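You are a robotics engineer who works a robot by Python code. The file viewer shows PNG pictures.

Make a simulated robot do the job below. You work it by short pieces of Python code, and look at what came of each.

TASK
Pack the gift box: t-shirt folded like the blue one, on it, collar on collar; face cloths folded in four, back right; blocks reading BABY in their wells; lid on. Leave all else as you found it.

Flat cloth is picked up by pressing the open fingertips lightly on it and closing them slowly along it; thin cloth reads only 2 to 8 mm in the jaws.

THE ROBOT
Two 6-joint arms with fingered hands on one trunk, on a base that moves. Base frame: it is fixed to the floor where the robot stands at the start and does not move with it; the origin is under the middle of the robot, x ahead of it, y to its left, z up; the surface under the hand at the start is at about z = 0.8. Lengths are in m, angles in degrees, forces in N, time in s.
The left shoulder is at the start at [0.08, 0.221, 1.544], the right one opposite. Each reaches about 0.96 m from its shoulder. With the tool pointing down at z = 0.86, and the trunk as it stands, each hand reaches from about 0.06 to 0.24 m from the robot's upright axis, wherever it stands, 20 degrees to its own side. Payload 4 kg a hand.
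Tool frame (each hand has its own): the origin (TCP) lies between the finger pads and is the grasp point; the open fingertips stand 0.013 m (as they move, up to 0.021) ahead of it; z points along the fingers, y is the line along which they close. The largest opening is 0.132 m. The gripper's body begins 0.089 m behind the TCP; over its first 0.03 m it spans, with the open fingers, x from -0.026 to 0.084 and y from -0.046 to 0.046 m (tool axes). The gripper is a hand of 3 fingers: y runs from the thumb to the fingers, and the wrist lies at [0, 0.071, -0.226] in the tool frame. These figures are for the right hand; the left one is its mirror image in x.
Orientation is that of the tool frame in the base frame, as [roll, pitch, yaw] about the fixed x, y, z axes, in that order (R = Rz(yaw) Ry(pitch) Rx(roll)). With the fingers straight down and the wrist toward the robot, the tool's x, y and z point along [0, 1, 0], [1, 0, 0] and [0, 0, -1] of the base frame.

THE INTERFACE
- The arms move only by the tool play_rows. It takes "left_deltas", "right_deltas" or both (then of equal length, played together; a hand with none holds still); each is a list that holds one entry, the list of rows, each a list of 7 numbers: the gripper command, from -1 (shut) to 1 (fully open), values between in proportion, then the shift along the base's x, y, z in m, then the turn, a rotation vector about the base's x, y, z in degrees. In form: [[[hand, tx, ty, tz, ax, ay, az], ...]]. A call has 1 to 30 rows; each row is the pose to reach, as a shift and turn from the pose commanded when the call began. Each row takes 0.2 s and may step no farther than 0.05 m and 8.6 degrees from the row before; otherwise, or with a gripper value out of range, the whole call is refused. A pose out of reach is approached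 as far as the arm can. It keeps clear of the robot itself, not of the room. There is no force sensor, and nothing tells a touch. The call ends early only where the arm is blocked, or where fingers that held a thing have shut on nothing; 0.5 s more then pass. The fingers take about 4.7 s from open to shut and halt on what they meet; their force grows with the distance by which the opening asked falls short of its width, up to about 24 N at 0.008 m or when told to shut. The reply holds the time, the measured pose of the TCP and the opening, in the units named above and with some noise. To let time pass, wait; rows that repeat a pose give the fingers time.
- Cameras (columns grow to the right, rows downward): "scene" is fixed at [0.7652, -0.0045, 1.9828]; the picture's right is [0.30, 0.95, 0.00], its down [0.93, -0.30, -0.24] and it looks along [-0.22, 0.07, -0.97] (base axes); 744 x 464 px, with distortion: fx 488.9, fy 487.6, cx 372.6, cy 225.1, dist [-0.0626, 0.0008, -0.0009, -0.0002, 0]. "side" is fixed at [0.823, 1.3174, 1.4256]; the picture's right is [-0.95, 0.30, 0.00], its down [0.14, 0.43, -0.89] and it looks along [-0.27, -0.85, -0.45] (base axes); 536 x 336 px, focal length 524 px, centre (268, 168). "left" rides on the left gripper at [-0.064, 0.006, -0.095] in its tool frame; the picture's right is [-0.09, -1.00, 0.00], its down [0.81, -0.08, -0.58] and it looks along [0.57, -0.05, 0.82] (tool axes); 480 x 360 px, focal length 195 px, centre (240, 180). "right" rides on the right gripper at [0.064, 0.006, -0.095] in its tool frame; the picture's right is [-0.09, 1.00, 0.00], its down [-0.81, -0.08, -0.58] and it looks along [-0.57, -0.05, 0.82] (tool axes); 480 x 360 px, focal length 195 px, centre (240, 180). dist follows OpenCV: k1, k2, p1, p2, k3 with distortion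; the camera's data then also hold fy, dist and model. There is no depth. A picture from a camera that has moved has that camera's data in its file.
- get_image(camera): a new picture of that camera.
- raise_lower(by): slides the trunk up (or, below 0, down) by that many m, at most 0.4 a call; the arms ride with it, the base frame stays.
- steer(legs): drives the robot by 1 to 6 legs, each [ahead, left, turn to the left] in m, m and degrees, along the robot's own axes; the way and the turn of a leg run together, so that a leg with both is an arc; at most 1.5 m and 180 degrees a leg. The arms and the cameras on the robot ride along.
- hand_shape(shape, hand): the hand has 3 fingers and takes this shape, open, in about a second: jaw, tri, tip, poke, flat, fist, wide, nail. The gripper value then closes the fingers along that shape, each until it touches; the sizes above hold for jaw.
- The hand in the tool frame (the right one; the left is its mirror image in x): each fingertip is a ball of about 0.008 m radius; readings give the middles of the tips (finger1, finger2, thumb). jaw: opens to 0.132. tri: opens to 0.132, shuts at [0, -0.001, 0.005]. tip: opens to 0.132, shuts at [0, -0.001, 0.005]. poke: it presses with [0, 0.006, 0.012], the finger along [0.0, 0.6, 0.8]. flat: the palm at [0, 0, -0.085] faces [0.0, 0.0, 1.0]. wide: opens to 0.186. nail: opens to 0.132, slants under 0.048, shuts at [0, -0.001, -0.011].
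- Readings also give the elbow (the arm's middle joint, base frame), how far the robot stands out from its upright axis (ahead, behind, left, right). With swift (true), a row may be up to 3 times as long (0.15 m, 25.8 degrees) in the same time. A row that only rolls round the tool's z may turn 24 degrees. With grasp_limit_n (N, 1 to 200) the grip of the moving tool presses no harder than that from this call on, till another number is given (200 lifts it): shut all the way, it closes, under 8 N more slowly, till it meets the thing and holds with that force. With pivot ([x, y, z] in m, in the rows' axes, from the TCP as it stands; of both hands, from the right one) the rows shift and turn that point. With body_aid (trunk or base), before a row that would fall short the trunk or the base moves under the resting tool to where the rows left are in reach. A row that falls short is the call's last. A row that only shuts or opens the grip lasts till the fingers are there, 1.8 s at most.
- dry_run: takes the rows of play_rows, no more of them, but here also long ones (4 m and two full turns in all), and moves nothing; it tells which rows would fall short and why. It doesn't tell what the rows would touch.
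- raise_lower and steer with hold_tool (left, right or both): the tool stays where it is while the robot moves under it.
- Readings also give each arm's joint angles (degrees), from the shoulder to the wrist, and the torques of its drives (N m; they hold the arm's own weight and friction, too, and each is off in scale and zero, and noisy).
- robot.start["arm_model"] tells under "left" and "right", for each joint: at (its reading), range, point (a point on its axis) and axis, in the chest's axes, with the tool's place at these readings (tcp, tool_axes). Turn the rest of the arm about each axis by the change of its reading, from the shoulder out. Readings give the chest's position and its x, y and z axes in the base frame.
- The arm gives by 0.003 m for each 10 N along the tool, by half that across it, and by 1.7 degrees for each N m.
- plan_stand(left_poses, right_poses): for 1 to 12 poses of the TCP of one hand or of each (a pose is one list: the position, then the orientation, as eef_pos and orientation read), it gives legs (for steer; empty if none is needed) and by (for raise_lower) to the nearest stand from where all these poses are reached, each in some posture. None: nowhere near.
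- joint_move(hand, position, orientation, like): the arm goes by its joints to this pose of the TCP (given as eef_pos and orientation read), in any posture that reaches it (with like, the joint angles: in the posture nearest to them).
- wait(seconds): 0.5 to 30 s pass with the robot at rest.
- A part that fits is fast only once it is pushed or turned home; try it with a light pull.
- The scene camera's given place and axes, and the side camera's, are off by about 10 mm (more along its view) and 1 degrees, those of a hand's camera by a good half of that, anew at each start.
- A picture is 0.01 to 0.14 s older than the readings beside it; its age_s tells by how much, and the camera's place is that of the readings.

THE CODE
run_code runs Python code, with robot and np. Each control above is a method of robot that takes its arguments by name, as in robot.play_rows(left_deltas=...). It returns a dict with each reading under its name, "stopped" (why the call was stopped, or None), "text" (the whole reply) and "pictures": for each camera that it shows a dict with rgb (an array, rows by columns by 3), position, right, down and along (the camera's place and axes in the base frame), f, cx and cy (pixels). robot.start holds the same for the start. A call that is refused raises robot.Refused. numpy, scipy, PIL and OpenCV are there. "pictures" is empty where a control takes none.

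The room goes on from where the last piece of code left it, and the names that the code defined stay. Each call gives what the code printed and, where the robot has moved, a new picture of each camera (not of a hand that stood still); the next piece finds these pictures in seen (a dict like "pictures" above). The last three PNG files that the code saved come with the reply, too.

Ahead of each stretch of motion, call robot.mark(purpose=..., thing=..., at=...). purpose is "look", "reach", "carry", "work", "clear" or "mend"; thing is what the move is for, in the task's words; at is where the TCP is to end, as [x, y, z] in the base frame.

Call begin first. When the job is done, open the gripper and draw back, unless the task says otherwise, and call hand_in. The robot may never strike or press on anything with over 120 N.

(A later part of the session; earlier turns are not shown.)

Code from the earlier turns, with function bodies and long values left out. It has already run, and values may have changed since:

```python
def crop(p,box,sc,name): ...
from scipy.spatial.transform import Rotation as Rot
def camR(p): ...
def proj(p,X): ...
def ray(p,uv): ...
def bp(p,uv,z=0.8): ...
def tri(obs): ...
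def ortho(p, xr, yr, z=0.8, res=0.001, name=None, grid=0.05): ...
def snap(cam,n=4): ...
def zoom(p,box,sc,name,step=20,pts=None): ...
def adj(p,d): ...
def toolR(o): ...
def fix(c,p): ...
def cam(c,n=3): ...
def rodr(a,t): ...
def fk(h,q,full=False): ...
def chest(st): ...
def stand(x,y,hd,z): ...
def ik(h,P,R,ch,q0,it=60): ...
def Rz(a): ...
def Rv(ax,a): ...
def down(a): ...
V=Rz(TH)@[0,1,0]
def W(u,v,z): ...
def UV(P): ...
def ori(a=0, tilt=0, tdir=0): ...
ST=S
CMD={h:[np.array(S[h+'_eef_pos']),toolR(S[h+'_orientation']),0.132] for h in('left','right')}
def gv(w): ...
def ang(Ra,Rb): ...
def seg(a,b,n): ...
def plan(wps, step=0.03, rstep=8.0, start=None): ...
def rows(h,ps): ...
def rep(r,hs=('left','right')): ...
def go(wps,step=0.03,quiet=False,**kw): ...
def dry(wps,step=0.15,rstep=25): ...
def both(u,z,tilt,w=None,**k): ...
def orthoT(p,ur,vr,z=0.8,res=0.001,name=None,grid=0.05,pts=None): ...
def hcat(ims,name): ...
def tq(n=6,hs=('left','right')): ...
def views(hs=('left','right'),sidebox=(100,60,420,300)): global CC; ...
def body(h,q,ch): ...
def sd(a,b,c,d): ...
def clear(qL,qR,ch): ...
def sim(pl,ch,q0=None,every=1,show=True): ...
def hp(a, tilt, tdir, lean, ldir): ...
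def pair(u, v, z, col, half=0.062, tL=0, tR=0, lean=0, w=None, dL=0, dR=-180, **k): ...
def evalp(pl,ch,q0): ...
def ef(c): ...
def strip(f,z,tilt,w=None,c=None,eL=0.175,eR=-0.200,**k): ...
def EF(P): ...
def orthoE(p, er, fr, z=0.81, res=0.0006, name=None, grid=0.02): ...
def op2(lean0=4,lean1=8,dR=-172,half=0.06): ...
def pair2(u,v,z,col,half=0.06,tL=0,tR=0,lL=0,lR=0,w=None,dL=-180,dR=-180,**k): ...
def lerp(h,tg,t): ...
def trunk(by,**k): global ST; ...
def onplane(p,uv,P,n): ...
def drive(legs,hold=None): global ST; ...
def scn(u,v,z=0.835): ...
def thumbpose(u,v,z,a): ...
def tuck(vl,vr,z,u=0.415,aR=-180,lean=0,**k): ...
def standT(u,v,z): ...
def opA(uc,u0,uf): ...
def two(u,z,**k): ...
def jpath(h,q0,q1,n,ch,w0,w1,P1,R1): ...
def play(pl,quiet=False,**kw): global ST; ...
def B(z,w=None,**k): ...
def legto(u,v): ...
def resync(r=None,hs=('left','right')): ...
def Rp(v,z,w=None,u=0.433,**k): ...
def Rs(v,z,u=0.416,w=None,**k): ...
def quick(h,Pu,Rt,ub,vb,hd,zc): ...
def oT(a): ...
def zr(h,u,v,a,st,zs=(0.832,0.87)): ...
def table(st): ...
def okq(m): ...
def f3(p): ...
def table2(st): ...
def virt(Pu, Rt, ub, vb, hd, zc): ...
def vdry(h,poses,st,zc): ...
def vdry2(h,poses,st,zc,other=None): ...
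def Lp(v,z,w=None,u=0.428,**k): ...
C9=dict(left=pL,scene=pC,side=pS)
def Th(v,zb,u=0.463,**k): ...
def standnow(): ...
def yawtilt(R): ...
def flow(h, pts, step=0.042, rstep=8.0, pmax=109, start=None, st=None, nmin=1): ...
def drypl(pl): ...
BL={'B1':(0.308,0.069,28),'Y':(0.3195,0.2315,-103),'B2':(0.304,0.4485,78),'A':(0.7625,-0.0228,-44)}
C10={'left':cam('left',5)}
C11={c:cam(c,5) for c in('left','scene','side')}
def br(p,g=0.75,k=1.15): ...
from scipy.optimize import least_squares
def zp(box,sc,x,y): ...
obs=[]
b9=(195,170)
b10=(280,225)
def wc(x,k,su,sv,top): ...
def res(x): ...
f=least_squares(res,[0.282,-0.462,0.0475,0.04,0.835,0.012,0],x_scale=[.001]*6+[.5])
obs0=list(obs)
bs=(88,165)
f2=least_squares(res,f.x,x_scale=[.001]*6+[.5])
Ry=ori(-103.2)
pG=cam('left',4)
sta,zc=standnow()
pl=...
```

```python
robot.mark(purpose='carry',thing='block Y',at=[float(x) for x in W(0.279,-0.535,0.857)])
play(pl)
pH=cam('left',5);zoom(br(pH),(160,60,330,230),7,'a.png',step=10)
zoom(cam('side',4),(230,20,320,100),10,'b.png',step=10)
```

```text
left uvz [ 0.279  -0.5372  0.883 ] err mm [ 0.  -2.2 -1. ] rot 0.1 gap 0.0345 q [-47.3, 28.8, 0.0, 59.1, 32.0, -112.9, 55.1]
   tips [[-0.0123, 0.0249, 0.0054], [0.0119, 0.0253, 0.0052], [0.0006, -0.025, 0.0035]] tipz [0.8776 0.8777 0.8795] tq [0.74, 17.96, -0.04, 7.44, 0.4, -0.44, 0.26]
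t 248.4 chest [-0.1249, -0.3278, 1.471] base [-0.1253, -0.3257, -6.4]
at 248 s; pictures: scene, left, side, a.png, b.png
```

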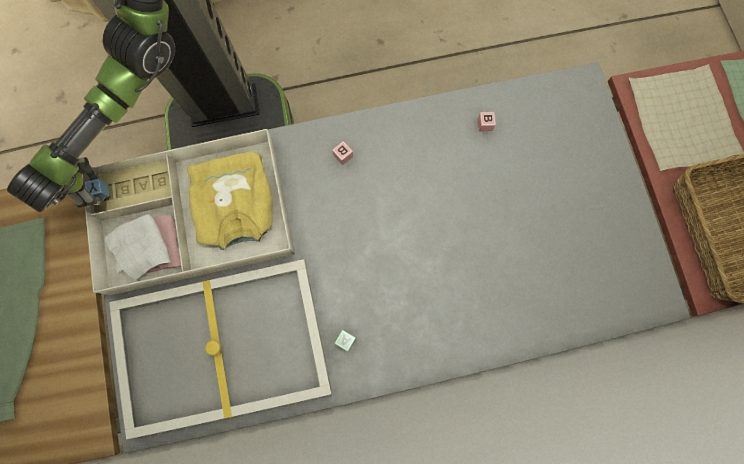

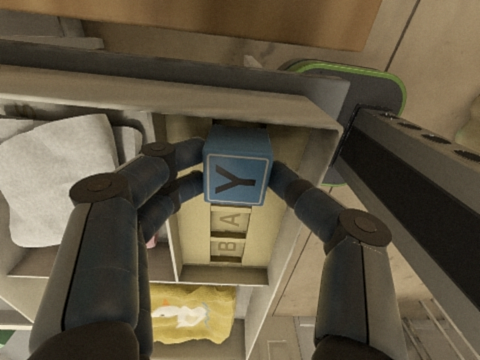

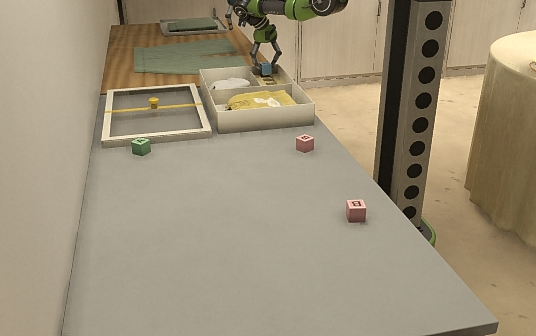

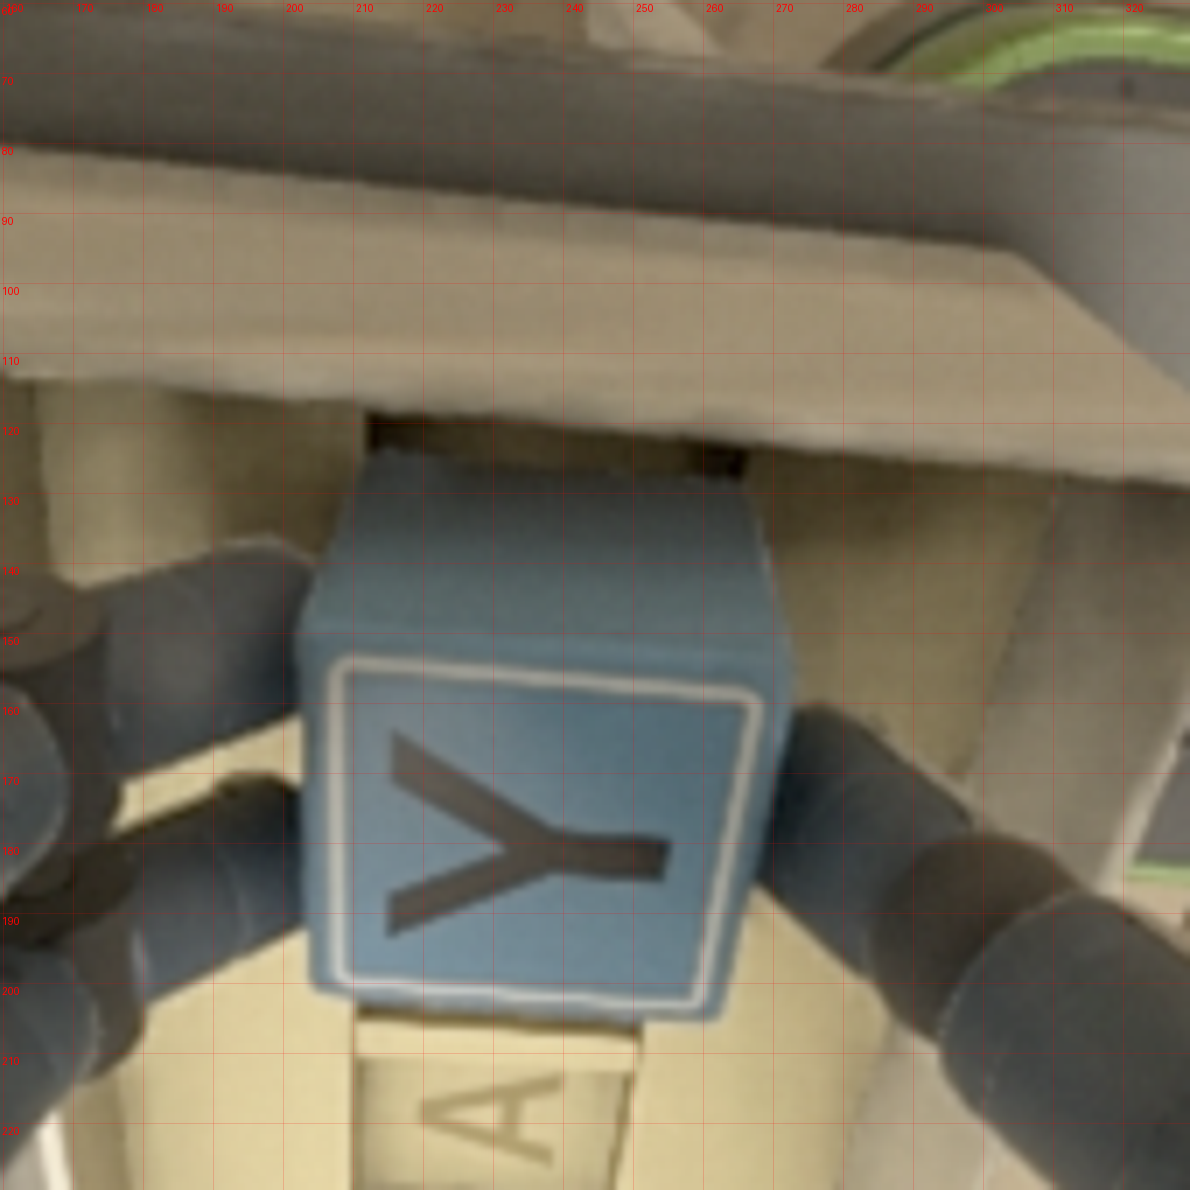

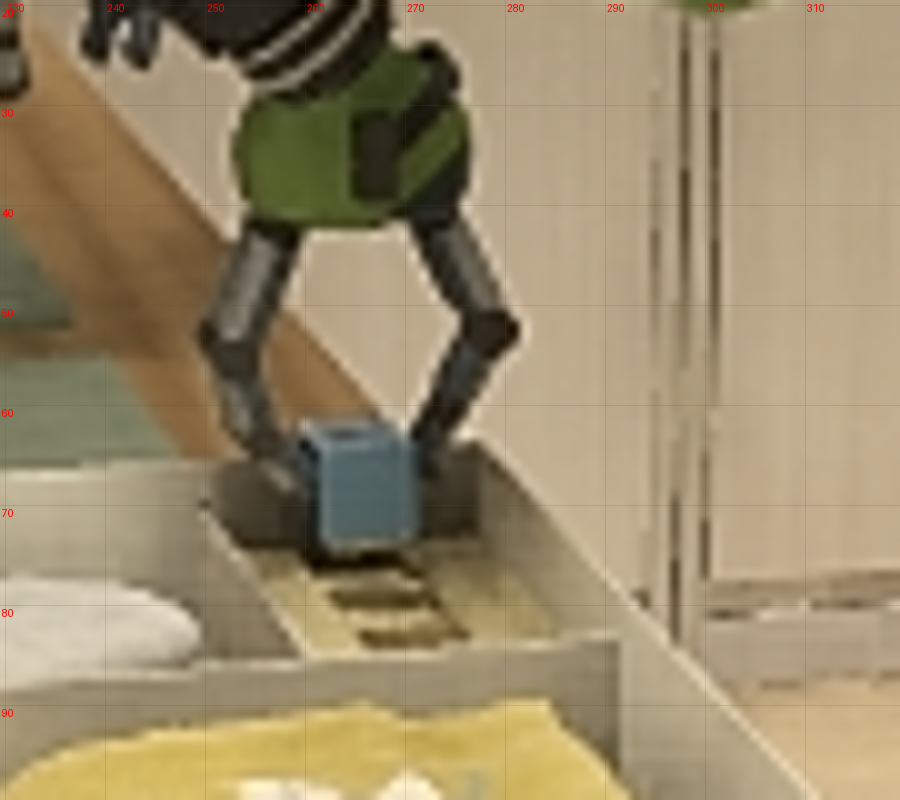

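```python
zoom(br(pH),(190,195,275,290),11,'a.png',step=10)
bG=(150,100)
fr=np.array([zp(bG,6,x,y) for x,y in [(348,326),(710,355),(661,622),(353,601)]])
Xf=np.array([UV(p) for p in bp(pG,fr,0.836)]);print('frame on table',np.round(Xf,4),Xf.mean(0),np.linalg.norm(Xf-np.roll(Xf,1,0),axis=1))
for x,y in [(371,144),(703,175)]: print('bottom',UV(bp(pG,zp(bG,6,x,y),0.80)))
for x,y in [(317,290),(746,322),(326,608),(680,636)]: print('top',UV(bp(pG,zp(bG,6,x,y),0.835)))
bH=(160,60)
Pz=ST['left_eef_pos'][2];zt_=Pz+0.836-0.8311
fr=np.array([zp(bH,7,x,y) for x,y in [(336,659),(758,698),(698,1005),(339,980)]])
Xf=np.array([UV(p) for p in bp(pH,fr,zt_)]);print('frame now',np.round(Xf,4),Xf.mean(0))
for x,y in [(372,447),(742,480)]: print('bottom',UV(bp(pH,zp(bH,7,x,y),zt_-0.036)))
for x,y in [(367,415),(365,450),(747,450),(743,478),(355,1058),(640,1071),(355,1017),(644,1037)]: print('well',[np.round(UV(bp(pH,zp(bH,7,x,y),z))[:2],4).tolist() for z in (0.832,0.835)])
```

```text
frame on table [[0.2978 0.2172 0.836 ]
 [0.3048 0.2485 0.836 ]
 [0.3359 0.242  0.836 ]
 [0.3289 0.2107 0.836 ]] [0.3169 0.2296 0.836 ] [0.0317 0.0321 0.0317 0.0321]
bottom [0.2937 0.2159 0.8   ]
bottom [0.302  0.2523 0.8   ]
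top [0.2946 0.215  0.835 ]
top [0.3025 0.2519 0.835 ]
top [0.3303 0.2074 0.835 ]
top [0.339  0.2439 0.835 ]
frame now [[ 0.2965 -0.5522  0.8879]
 [ 0.2644 -0.5519  0.8879]
 [ 0.2641 -0.5205  0.8879]
 [ 0.2961 -0.5205  0.8879]] [ 0.2803 -0.5363  0.8879]
bottom [ 0.2977 -0.5559  0.8519]
bottom [ 0.2621 -0.5561  0.8519]
well [[0.3003, -0.5524], [0.3, -0.5534]]
well [[0.3004, -0.5485], [0.3001, -0.5496]]
well [[0.2586, -0.5526], [0.2592, -0.5536]]
well [[0.2585, -0.5494], [0.2591, -0.5505]]
well [[0.3003, -0.4567], [0.3, -0.4596]]
well [[0.2579, -0.4579], [0.2585, -0.4608]]
well [[0.3004, -0.4648], [0.3001, -0.4676]]
well [[0.2583, -0.4648], [0.2588, -0.4675]]
at 248 s; pictures: a.png
```

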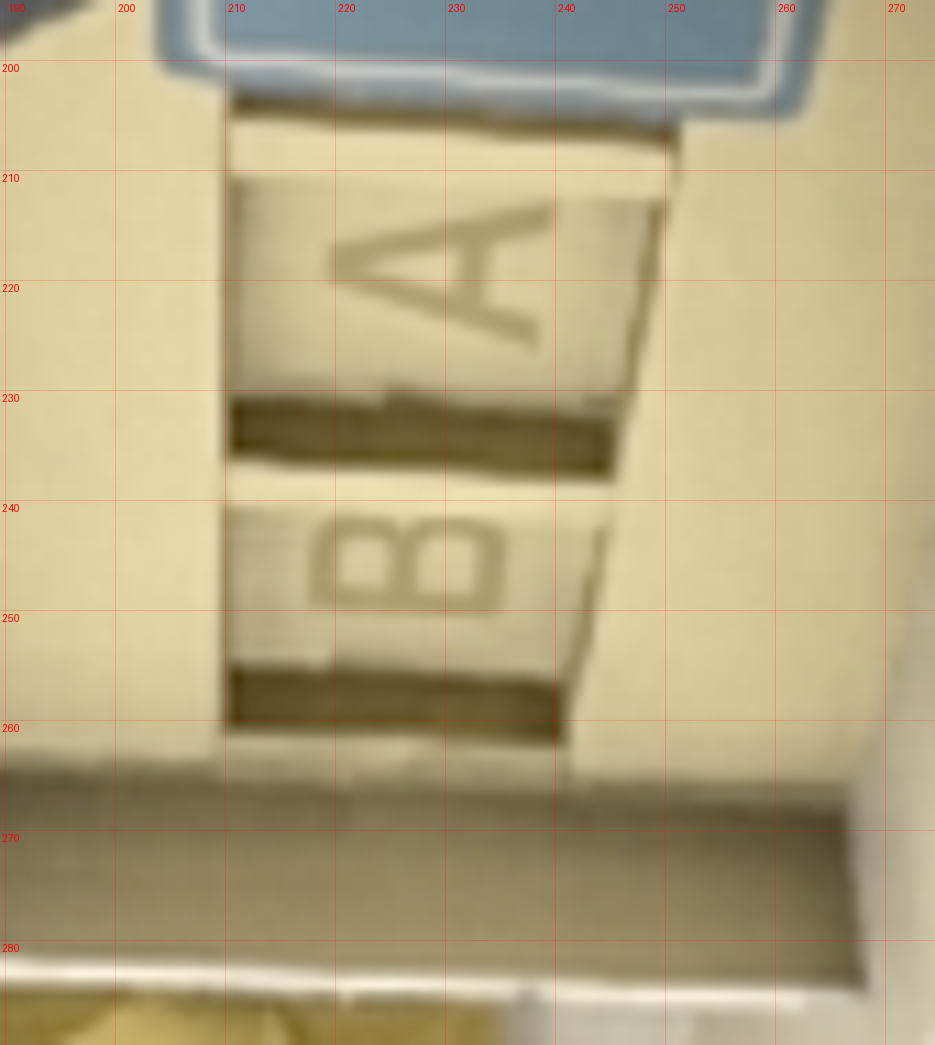

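```python
bW=(190,195)
new=[(pH,k,su,sv,top,zp(bW,11,x,y),1.5) for k,su,sv,top,x,y in [(2,1,1,1,226,120),(2,-1,1,1,681,153),(1,1,-1,1,225,175),(1,-1,-1,1,668,202),(1,1,1,1,224,462),(1,-1,1,1,615,484),(0,1,-1,1,222,505),(0,-1,-1,1,608,527),(0,1,1,1,221,734),(0,-1,1,1,569,750),(1,1,1,0,230,396),(0,1,1,0,228,662)]]
obs=obs0+new
f3_=least_squares(res,f.x,x_scale=[.001]*6+[.5]);print(np.round(f3_.x,4),np.sqrt(np.mean(f3_.fun**2)))
for zt in (0.832,0.8335,0.835,0.837):
    obs=new
    g=least_squares(lambda y:res(np.r_[y[:4],zt,y[4:]]),np.r_[f.x[:4],f.x[5:]],x_scale=[.001]*5+[.5]);x=np.r_[g.x[:4],zt,g.x[4:]]
    print(np.round(x,4),round(np.sqrt(np.mean(g.fun**2)),2),'Y well',np.round(UV((wc(x,3,1,1,1)+wc(x,3,-1,-1,1))/2),4))
```

```text
[ 0.2795 -0.4629  0.0478  0.0409  0.8348  0.009  -0.0223] 0.40159767086863507
[ 0.2796 -0.4606  0.0487  0.0418  0.832   0.0092  0.0745] 0.24 Y well [ 0.2797 -0.5335  0.832 ]
[ 0.2796 -0.462   0.0482  0.0414  0.8335  0.0091  0.0745] 0.24 Y well [ 0.2797 -0.5342  0.8335]
[ 0.2797 -0.4634  0.0477  0.041   0.835   0.009   0.0745] 0.24 Y well [ 0.2798 -0.5349  0.835 ]
[ 0.2797 -0.4653  0.047   0.0404  0.837   0.0089  0.0745] 0.24 Y well [ 0.2798 -0.5358  0.837 ]
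at 248 s; pictures: none, as the robot has not moved
```

```python
R0=ori(0.3)
r=go([dict(left=(W(0.2788,-0.533,0.8695),R0,None),n=2)])
e=UV(np.array(r['left_eef_pos']))-[0.2788,-0.5351,0];print(e)
if abs(e[0])<0.0012 and abs(e[1])<0.0012:
    r=go([dict(left=(W(0.2788-e[0]*.5,-0.533-e[1]*.5,0.8578),R0,None),n=3)])
pI=cam('left',4);zoom(br(pI),(160,90,330,260),7,'a.png',step=10)
```

```text
left uvz [ 0.2788 -0.5342  0.8689] err mm [-0.  -1.2 -0.6] rot 0.2 gap 0.0345 q [-47.0, 28.8, 0.0, 56.6, 31.6, -110.8, 53.9]
   tips [[-0.0123, 0.0249, 0.0054], [0.0119, 0.0253, 0.0052], [0.0006, -0.025, 0.0035]] tipz [0.8634 0.8636 0.8655] tq [1.04, 18.19, -0.67, 7.12, 0.4, -0.4, 0.2]
t 249.6 chest [-0.1252, -0.3275, 1.471] base [-0.1253, -0.3257, -6.4]
[-0.      0.0009  0.8689]
left uvz [ 0.279  -0.5344  0.8581] err mm [ 0.2 -0.9  0.3] rot 0.2 gap 0.0348 q [-47.0, 29.4, 0.0, 53.9, 31.2, -108.8, 52.8]
   tips [[-0.0123, 0.0249, 0.0054], [0.0119, 0.0253, 0.0052], [0.0006, -0.025, 0.0035]] tipz [0.8527 0.8528 0.8546] tq [0.3, 17.0, -0.35, 6.78, 0.31, -0.28, 0.17]
t 250.8 chest [-0.1253, -0.3273, 1.471] base [-0.1253, -0.3257, -6.4]
at 252 s; pictures: scene, left, side, a.png
```

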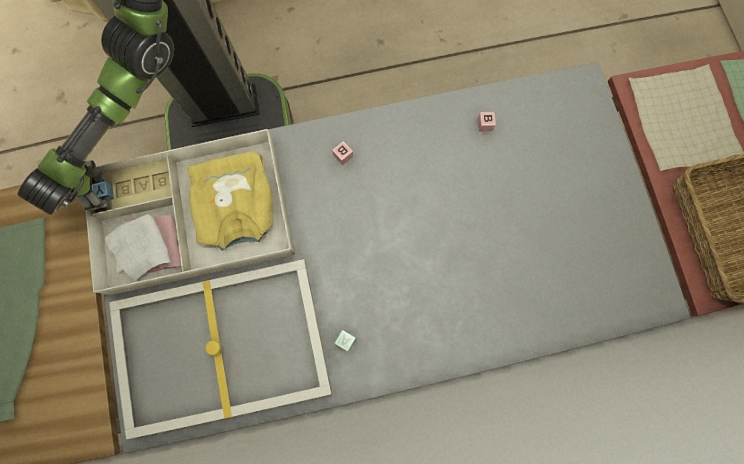

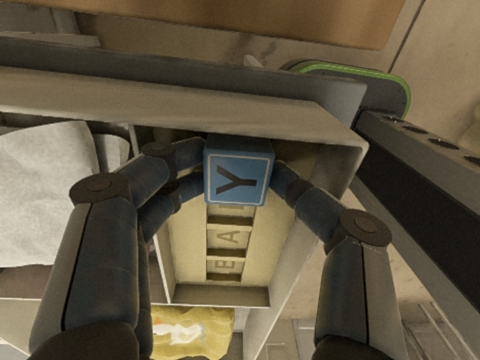

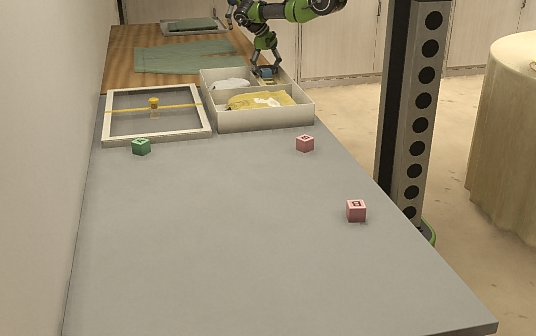

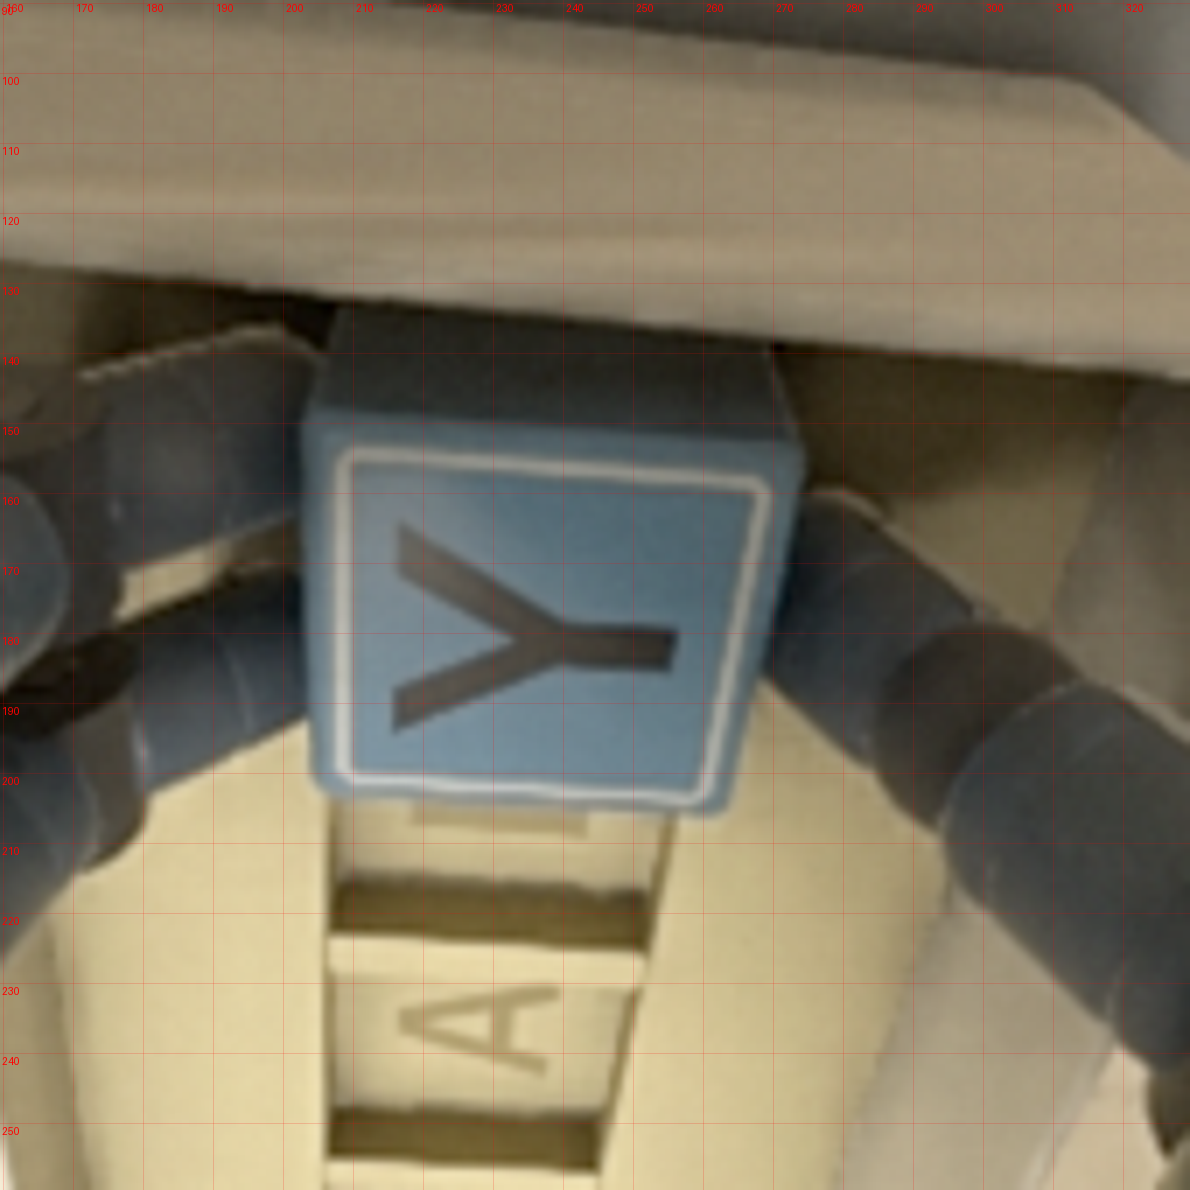

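```python
WU=0.2795;WVs=[-0.4629+(1.5-k)*0.0478 for k in range(4)];print(WVs)
def marg(h,u,v,a,st,zc,zs):
    mm=9
    for z in zs:
        m=quick(h,np.array([u,v,z]),oT(a),*st,zc)
        if m is None: return -9
        mm=min(mm,(0.721-m['D'])/0.02,(115-m['pitch'])/5,(172-abs(m['roll']))/8,(107-abs(m['head']))/10,(m['elr']-0.18)/0.02)
    return mm
for first,second in (('B2','B1'),('B1','B2')):
    r2=[];r4=[]
    for zc in np.arange(1.25,1.5,0.02):
        for vb in np.arange(-0.1,0.26,0.025):
            for ub in (-0.03,0.0):
                st=(ub,vb,-1.9);b=BL[first]
                r2.append((round(min(marg('right',*BL['A'][:2],BL['A'][2]-90,st,zc,(0.832,0.88)),marg('left',b[0],b[1],b[2]-180,st,zc,(0.832,0.88))),2),ub,round(vb,3),round(zc,2)))
        for vb in np.arange(-0.42,-0.1,0.025):
            for ub in np.arange(-0.26,-0.08,0.03):
                st=(ub,vb,-1.9);b=BL[second]
                r4.append((round(min(marg('right',WU,WVs[1],-90,st,zc,(0.857,0.91)),marg('left',b[0],b[1],b[2]-180,st,zc,(0.832,0.88)),marg('left',WU,WVs[0],-180,st,zc,(0.857,0.92)),marg('left',WU,WVs[2],-180,st,zc,(0.857,0.92))),2),round(ub,2),round(vb,3),round(zc,2)))
    print(first,[tuple(map(float,x)) for x in sorted(r2)[::-1][:8]]);print('   ',[tuple(map(float,x)) for x in sorted(r4)[::-1][:8]])
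```

```text
[-0.3912, -0.439, -0.48679999999999995, -0.5346]
B2 [(1.54, 0.0, 0.15, 1.31), (1.51, 0.0, 0.15, 1.29), (1.46, 0.0, -0.025, 1.25), (1.45, 0.0, 0.175, 1.31), (1.45, 0.0, 0.15, 1.33), (1.43, 0.0, 0.175, 1.33), (1.35, 0.0, -0.025, 1.27), (1.25, 0.0, 0.2, 1.33)]
    [(1.78, -0.11, -0.42, 1.49), (1.66, -0.11, -0.42, 1.47), (1.55, -0.11, -0.42, 1.45), (1.45, -0.11, -0.42, 1.43), (1.35, -0.11, -0.42, 1.41), (1.35, -0.14, -0.42, 1.49), (1.33, -0.11, -0.395, 1.49), (1.33, -0.2, -0.22, 1.47)]
B1 [(1.16, 0.0, 0.025, 1.31), (1.07, 0.0, 0.05, 1.33), (1.04, 0.0, -0.025, 1.29), (1.02, 0.0, 0.125, 1.35), (1.02, 0.0, -0.05, 1.27), (1.0, 0.0, 0.075, 1.33), (0.99, 0.0, -0.0, 1.31), (0.98, 0.0, -0.0, 1.29)]
    [(1.5, -0.2, -0.245, 1.45), (1.41, -0.2, -0.22, 1.45), (1.35, -0.2, -0.245, 1.43), (1.33, -0.2, -0.22, 1.47), (1.3, -0.2, -0.27, 1.41), (1.29, -0.2, -0.27, 1.43), (1.25, -0.2, -0.295, 1.39), (1.21, -0.14, -0.37, 1.35)]
at 252 s; pictures: none, as the robot has not moved
```

```python
hcat([orthoT(pH,(-0.5,0.5),(-0.9,0.0),z=0.12,res=0.0015,grid=0.1),orthoT(C11['scene'],(-0.5,0.5),(-0.9,0.0),z=0.12,res=0.0015,grid=0.1)],'a.png')
zoom(br(pH),(200,0,480,200),4,'b.png',step=0)
```

```text
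at 252 s; pictures: a.png, b.png
```

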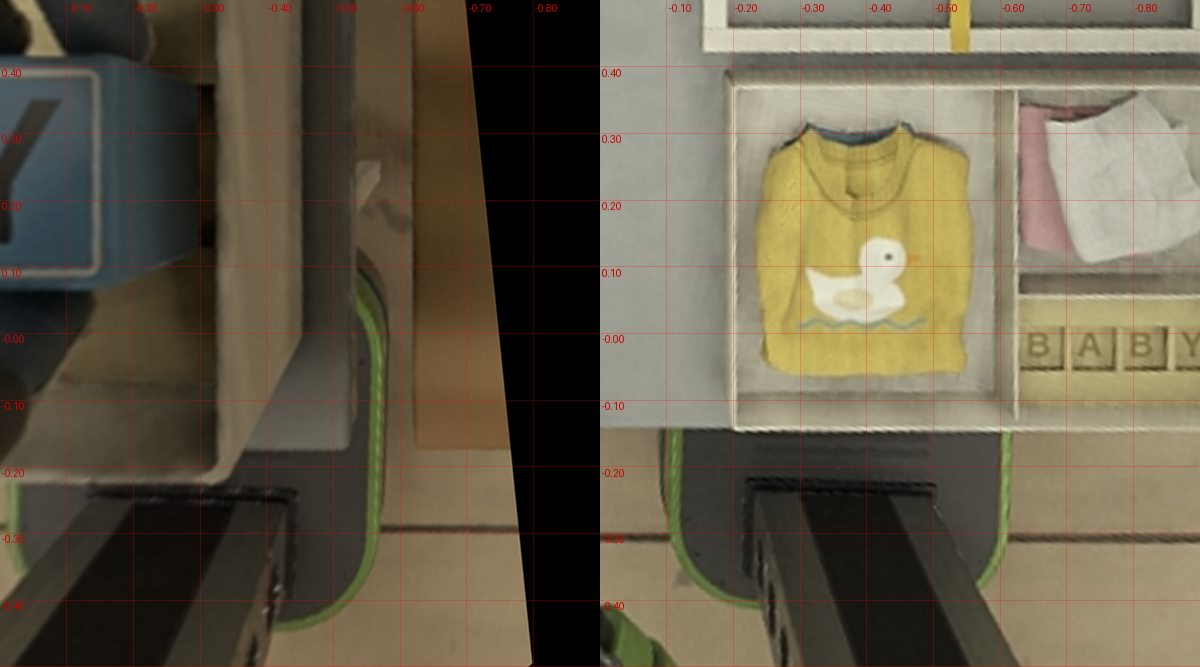

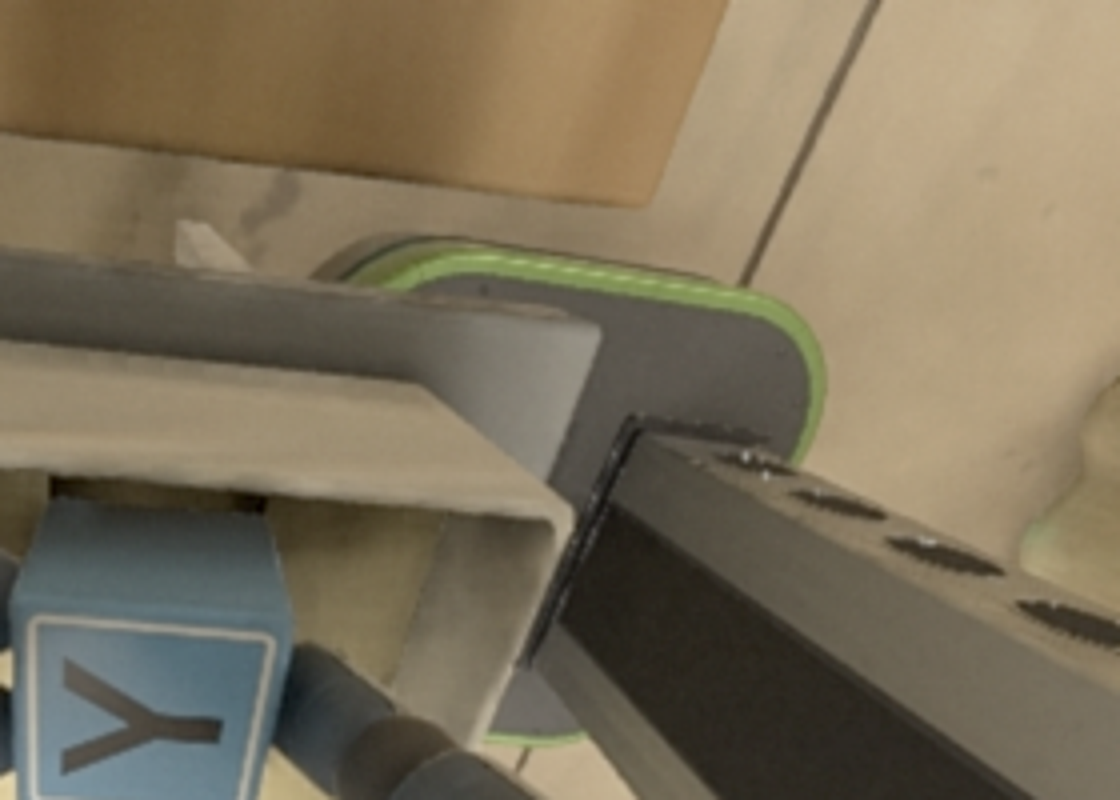

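```python
for zc in (1.471,1.44,1.41):
  for first,second in (('B2','B1'),('B1','B2')):
    r2=[];r4=[]
    for vb in np.arange(-0.1,0.3,0.025):
        for ub in (0.0,0.03,0.06,0.09,0.12):
            st=(ub,vb,-1.9);b=BL[first]
            r2.append((round(min(marg('right',*BL['A'][:2],BL['A'][2]-90,st,zc,(0.832,0.88)),marg('left',b[0],b[1],b[2]-180,st,zc,(0.832,0.88))),2),ub,round(vb,3)))
    for vb in np.arange(-0.33,-0.1,0.025):
        for ub in np.arange(-0.26,-0.08,0.03):
            st=(ub,vb,-1.9);b=BL[second]
            r4.append((round(min(marg('right',WU,WVs[1],-90,st,zc,(0.857,0.91)),marg('left',b[0],b[1],b[2]-180,st,zc,(0.832,0.88)),marg('left',WU,WVs[0],-180,st,zc,(0.857,0.92)),marg('left',WU,WVs[2],-180,st,zc,(0.857,0.92))),2),round(ub,2),round(vb,3)))
    print(zc,first,[tuple(map(float,x)) for x in sorted(r2)[::-1][:6]]);print('   ',[tuple(map(float,x)) for x in sorted(r4)[::-1][:6]])
# lid
for zc in (1.471,1.44,1.41):
    out=[]
    for h in('left','right'):
        for a in range(-180,180,15):
            for ub in (0.0,0.03,0.06,0.09,0.12):
                for vb in (-0.25,-0.2,-0.15,-0.1,-0.05,0):
                    st=(ub,vb,-1.9)
                    out.append((round(min(marg(h,0.713,-0.32,a,st,zc,(0.835,0.92)),marg(h,0.375,-0.335,a,st,zc,(0.9,0.94))),2),h,a,ub,vb))
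    print('lid',zc,[(float(x[0]),)+x[1:] for x in sorted(out)[::-1][:10]])
```

```text
1.471 B2 [(2.97, 0.12, 0.175), (2.91, 0.12, 0.2), (2.8, 0.12, 0.225), (2.56, 0.12, 0.15), (1.81, 0.09, 0.15), (1.79, 0.09, 0.175)]
    [(1.19, -0.2, -0.23), (1.08, -0.17, -0.23), (1.06, -0.17, -0.205), (0.92, -0.23, -0.23), (0.92, -0.26, -0.255), (0.78, -0.2, -0.205)]
1.471 B1 [(2.38, 0.12, 0.025), (2.28, 0.12, 0.05), (2.12, 0.12, -0.0), (1.99, 0.12, 0.075), (1.82, 0.12, -0.025), (1.81, 0.09, 0.15)]
    [(1.33, -0.2, -0.23), (1.1, -0.17, -0.23), (1.06, -0.17, -0.205), (1.01, -0.17, -0.255), (0.78, -0.2, -0.205), (0.65, -0.17, -0.28)]
1.44 B2 [(3.92, 0.12, 0.175), (3.85, 0.12, 0.2), (2.77, 0.12, 0.15), (2.7, 0.09, 0.175), (2.66, 0.09, 0.15), (2.64, 0.09, 0.2)]
    [(1.15, -0.23, -0.23), (1.05, -0.2, -0.23), (0.96, -0.26, -0.23), (0.95, -0.17, -0.23), (0.92, -0.2, -0.205), (0.89, -0.23, -0.205)]
1.44 B1 [(2.41, 0.12, -0.025), (2.33, 0.09, 0.05), (2.29, 0.12, -0.0), (2.11, 0.09, 0.025), (2.1, 0.12, -0.05), (1.99, 0.09, 0.075)]
    [(1.48, -0.2, -0.255), (1.34, -0.2, -0.23), (1.33, -0.23, -0.23), (1.11, -0.17, -0.23), (1.03, -0.17, -0.255), (1.01, -0.17, -0.28)]
1.41 B2 [(4.72, 0.12, 0.175), (3.59, 0.12, 0.2), (3.54, 0.09, 0.175), (3.47, 0.09, 0.2), (2.95, 0.12, 0.15), (2.79, 0.09, 0.15)]
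    [(1.11, -0.26, -0.23), (0.86, -0.23, -0.23), (0.81, -0.26, -0.205), (0.69, -0.26, -0.255), (0.61, -0.2, -0.23), (0.57, -0.23, -0.255)]
1.41 B1 [(2.55, 0.09, -0.0), (2.36, 0.09, -0.025), (2.08, 0.12, -0.025), (2.01, 0.09, -0.05), (2.0, 0.09, 0.025), (1.94, 0.06, 0.075)]
    [(1.47, -0.2, -0.28), (1.25, -0.23, -0.255), (1.16, -0.26, -0.23), (1.08, -0.17, -0.305), (1.04, -0.2, -0.255), (1.0, -0.17, -0.28)]
lid 1.471 [(4.86, 'right', 150, 0.12, -0.15), (4.62, 'right', 135, 0.12, -0.1), (4.42, 'right', -120, 0.12, -0.2), (4.39, 'right', 150, 0.12, -0.2), (4.27, 'right', 165, 0.12, -0.25), (4.23, 'right', 135, 0.12, -0.15), (4.15, 'right', 150, 0.12, -0.1), (4.0, 'right', 150, 0.09, -0.1), (3.99, 'right', 120, 0.12, -0.1), (3.82, 'right', -105, 0.12, -0.2)]
lid 1.44 [(5.6, 'right', 135, 0.12, -0.1), (4.61, 'right', 150, 0.09, -0.15), (4.57, 'right', 150, 0.12, -0.15), (4.54, 'right', -105, 0.12, -0.25), (4.52, 'right', -120, 0.12, -0.2), (4.42, 'right', 135, 0.09, -0.1), (4.38, 'right', -105, 0.12, -0.2), (4.21, 'right', -120, 0.09, -0.2), (4.04, 'right', 165, 0.12, -0.25), (4.03, 'right', 165, 0.09, -0.25)]
lid 1.41 [(4.82, 'right', 135, 0.12, -0.1), (4.64, 'right', 135, 0.09, -0.1), (4.36, 'right', 150, 0.06, -0.15), (4.33, 'right', 150, 0.09, -0.15), (4.29, 'right', 150, 0.12, -0.15), (4.28, 'right', -105, 0.12, -0.25), (4.19, 'right', -105, 0.12, -0.2), (4.19, 'right', -105, 0.09, -0.25), (4.19, 'right', -120, 0.12, -0.2), (4.06, 'right', -120, 0.09, -0.2)]
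at 252 s; pictures: none, as the robot has not moved
```

```python
sta,zc=standnow();S2=(0.095,0.05)
off=np.array([sta[0]-S2[0],sta[1]-S2[1]])
uL,vL=np.array(BL['B1'][:2])+off;uR,vR=np.array(BL['A'][:2])+off
up=plan([dict(left=(None,None,0.037),n=1),dict(left=(None,None,0.048),n=2),dict(left=(W(0.279,-0.533,0.882),R0,0.052),n=2)])['left']
fl=flow('left',[(0.29,-0.49,0.918,-14,0.055),(0.30,-0.37,0.935,-65,0.057),(0.21,-0.32,0.925,-115,0.058),(uL,vL,0.905,-152,0.058)],start=up[-1],pmax=112)
fr_=flow('right',[(0.46,-0.72,0.945,-134,0.06),(uR,vR,0.905,-134,0.058)],step=0.042)
Lr=up+fl;Rr=[list(CMD['right'])]*(len(Lr)-len(fr_))+fr_
pl={'left':Lr,'right':Rr}
q=sim(pl,chest(ST),every=3);ok=drypl(pl)
```

```text
left rows 24 max step [0.023 8.182] max tilt 35
right rows 15 max step [0.04  0.224] max tilt 0
0  l [-47, 30, 53, 31, -109, 52] e0.000 dq1 r [52, 21, 84, 42, -107, 93] e0.000 dq1 (np.float64(0.2), 3, 0)
3  l [-47, 29, 56, 31, -111, 53] e0.000 dq3 r [52, 21, 84, 42, -107, 93] e0.000 dq0 (np.float64(0.199), 3, 0)
6  l [-45, 17, 80, 29, -112, 45] e0.000 dq10 r [52, 21, 84, 42, -107, 93] e0.000 dq0 (np.float64(0.19), 6, 0)
9  l [-42, 5, 98, 20, -109, 26] e0.000 dq7 r [52, 21, 84, 42, -107, 93] e0.000 dq0 (np.float64(0.2), 6, 0)
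12  l [-41, -2, 108, 4, -111, 4] e0.000 dq7 r [52, 21, 84, 42, -107, 93] e0.000 dq0 (np.float64(0.236), 3, 0)
15  l [-42, -6, 113, -14, -111, -18] e0.000 dq8 r [43, 19, 87, 41, -102, 100] e0.000 dq4 (np.float64(0.218), 3, 0)
18  l [-45, -11, 116, -28, -108, -37] e0.000 dq7 r [30, 18, 87, 39, -93, 109] e0.000 dq5 (np.float64(0.182), 3, 0)
21  l [-51, -16, 120, -37, -107, -55] e0.000 dq6 r [16, 18, 85, 35, -84, 118] e0.000 dq4 (np.float64(0.147), 3, 0)
24  l [-58, -18, 121, -40, -107, -72] e0.000 dq5 r [3, 21, 78, 31, -74, 127] e0.000 dq4 (np.float64(0.113), 3, 0)
27  l [-67, -19, 121, -41, -107, -86] e0.000 dq4 r [-9, 27, 66, 27, -63, 135] e0.000 dq4 (np.float64(0.092), 3, 0)
28  l [-72, -22, 122, -41, -105, -88] e0.000 dq5 r [-12, 29, 61, 26, -59, 137] e0.000 dq5 (np.float64(0.101), 3, 0)
worst 0.0001 clear (np.float64(0.092), 3, 0)
29 ['every row is in reach']
at 255 s; pictures: scene, side
```

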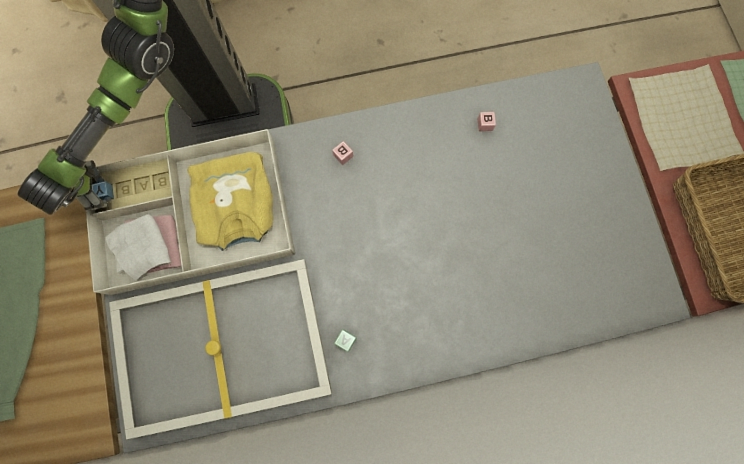

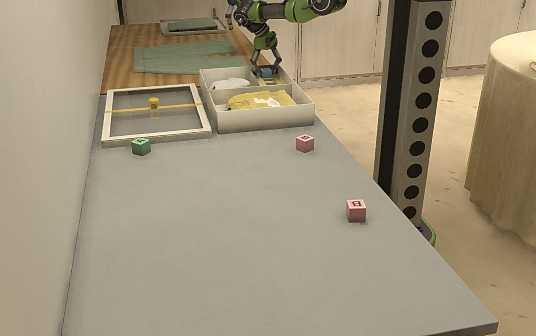

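```python
robot.mark(purpose='clear',thing='block Y',at=[float(x) for x in up[-1][0]])
play({'left':up})
pJ=cam('left',4);zoom(br(pJ),(160,80,330,250),7,'a.png',step=10)
def tipmin(h,rowsl):
    o=[]
    for P,R,w in rowsl:
        t=[P+R@np.array([x,s*(w/2+0.008),0.005]) for x,s in((0.012,1),(-0.012,1),(0,-1))];k=int(np.argmin([p[2] for p in t]));o.append(np.round(UV(t[k])-[0,0,0.008],3).tolist())
    return o
print(tipmin('left',fl)[:22:2])
fr=[(229,139)]
for uv in [(240,150)]: pass
```

```text
left uvz [ 0.2793 -0.5341  0.8813] err mm [ 0.3 -1.1 -0.7] rot 0.3 gap 0.0519 q [-47.0, 28.4, 0.0, 59.3, 32.1, -112.7, 55.3]
   tips [[-0.0124, 0.034, 0.006], [0.0121, 0.0343, 0.0046], [-0.0007, -0.0358, 0.0042]] tipz [0.8752 0.8766 0.8772] tq [0.8, 17.83, -0.16, 7.7, 0.4, -0.49, 0.17]
t 257.9 chest [-0.1252, -0.3274, 1.471] base [-0.1253, -0.3257, -6.4]
[[0.247, -0.528, 0.872], [0.255, -0.502, 0.888], [0.262, -0.472, 0.893], [0.271, -0.429, 0.896], [0.28, -0.386, 0.9], [0.289, -0.35, 0.903], [0.29, -0.325, 0.906], [0.272, -0.304, 0.909], [0.246, -0.291, 0.909], [0.221, -0.288, 0.909], [0.137, -0.337, 0.904]]
at 258 s; pictures: scene, left, side, a.png
```

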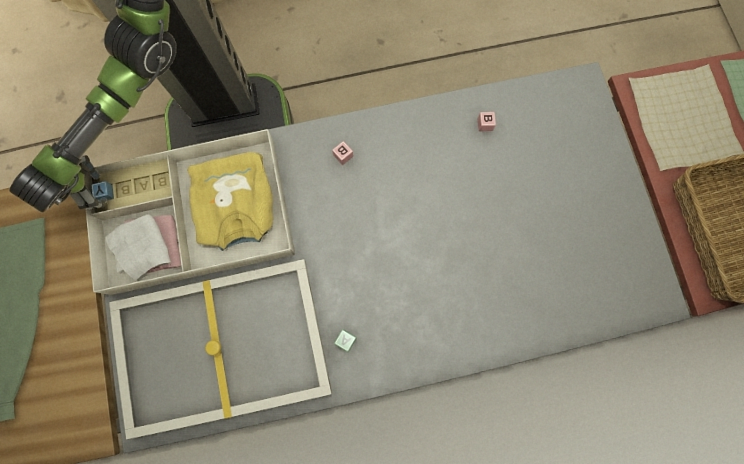

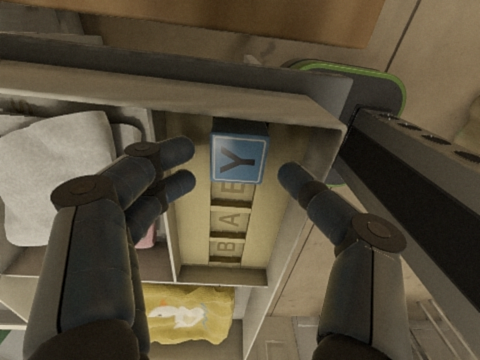

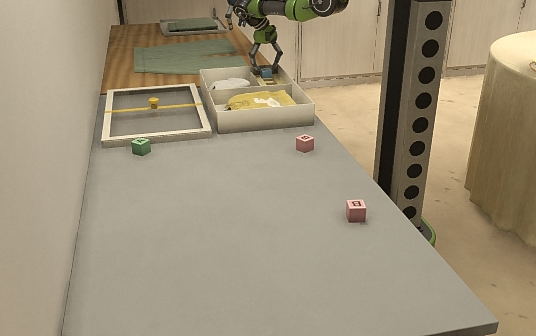

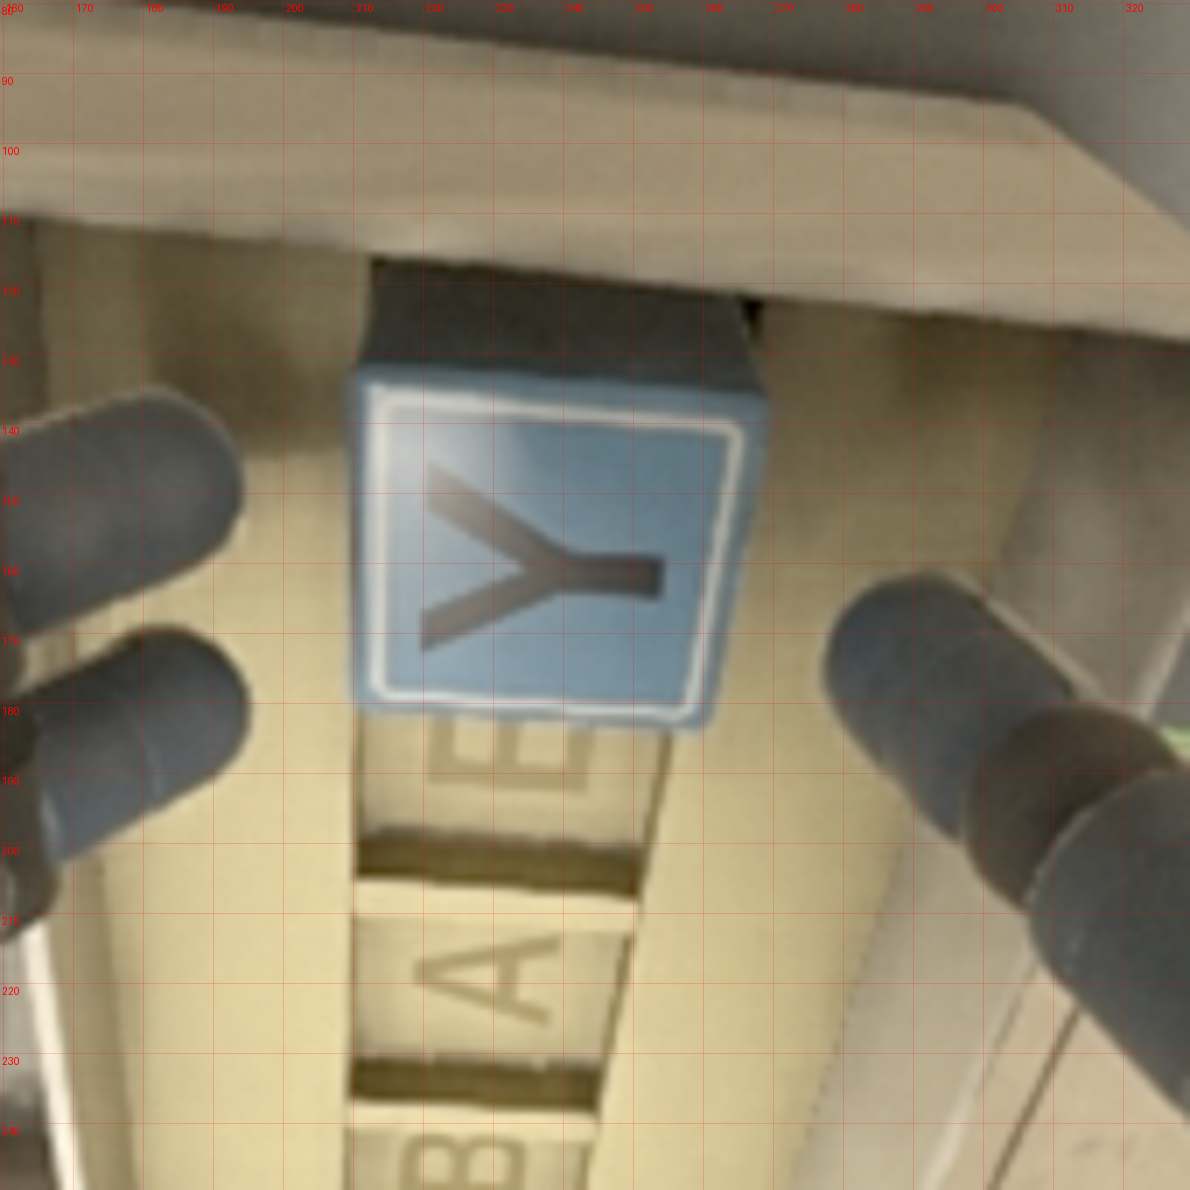

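```python
def blockpose(p,uvs,s=0.0319):
    # frame corners in order round the square; returns centre(u,v,z), heading of first edge, tilt
    uvs=np.array(uvs);X=np.array([UV(x) for x in bp(p,uvs,0.85)]);c0=X.mean(0);d=X[1]-X[0];h0=np.degrees(np.arctan2(d[1],d[0]))
    sg=np.sign(np.cross(X[1]-X[0],X[2]-X[1])[2]);Q=np.array([[-1,-sg,0],[1,-sg,0],[1,sg,0],[-1,sg,0]])*s/2
    def rs(x,tl=True):
        R=Rot.from_rotvec([x[4],x[5],0] if len(x)>4 else [0,0,0],degrees=True).as_matrix()@Rz(x[3]);return (proj(p,np.array([W(*(x[:3]+R@q)) for q in Q]))-uvs).ravel()
    a=least_squares(rs,np.r_[c0,h0],x_scale=[.001]*3+[1]);b=least_squares(rs,np.r_[a.x,0,0],x_scale=[.001]*3+[1]*3)
    print('level fit',np.round(a.x,4),'rms %.2f'%np.sqrt(np.mean(a.fun**2)),'| free',np.round(b.x,4));return a.x
blockpose(pJ,[zp((160,80),7,x,y) for x,y in [(374,394),(738,428),(690,717),(377,693)]])
pl={'left':fl,'right':([list(CMD['right'])]*(len(fl)-len(fr_)))+fr_}
if drypl(pl):
    robot.mark(purpose='reach',thing='blocks A and B',at=[float(x) for x in W(*BL['A'][:2],0.832)])
    play(pl,quiet=True)
    r=drive(legto(*S2));resync()
    print(standnow())
    views(['left','right'])
```

```text
level fit [   0.2798   -0.5343    0.8648 -178.7827] rms 0.34 | free [   0.2799   -0.5345    0.8653 -178.1621   -1.2139    2.4962]
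24 ['every row is in reach']
left uvz [0.3087 0.0663 0.9049] err mm [ 4.6 -6.6 -0.1] rot 0.2 gap 0.0574 q [-73.1, -21.2, 0.0, 121.3, -40.9, -106.1, -86.6]
   tips [[-0.0119, 0.036, 0.0055], [0.0115, 0.0372, 0.005], [-0.0005, -0.0374, 0.0053]] tipz [0.8993 0.8998 0.8997] tq [1.37, 1.7, 0.17, 7.27, -0.56, 0.02, 0.21]
right uvz [ 0.7627 -0.0283  0.9055] err mm [ 4.2 -8.7  0.5] rot 0.3 gap 0.0583 q [-12.0, 28.2, 0.0, 63.7, 25.6, -60.1, 137.6]
   tips [[0.0114, 0.0373, 0.0051], [-0.0121, 0.0375, 0.0049], [-0.0007, -0.0383, 0.0046]] tipz [0.9004 0.9005 0.901 ] tq [-0.13, 26.91, 1.06, 11.46, 0.33, 0.67, 0.03]
t 266.9 chest [0.0994, 0.0421, 1.4711] base [0.0951, 0.047, -6.5]
((np.float64(0.09111926093881176), np.float64(0.05431657468917507), -2.0), 1.4711)
at 267 s; pictures: scene, right, left, side, a.png, b.png
```

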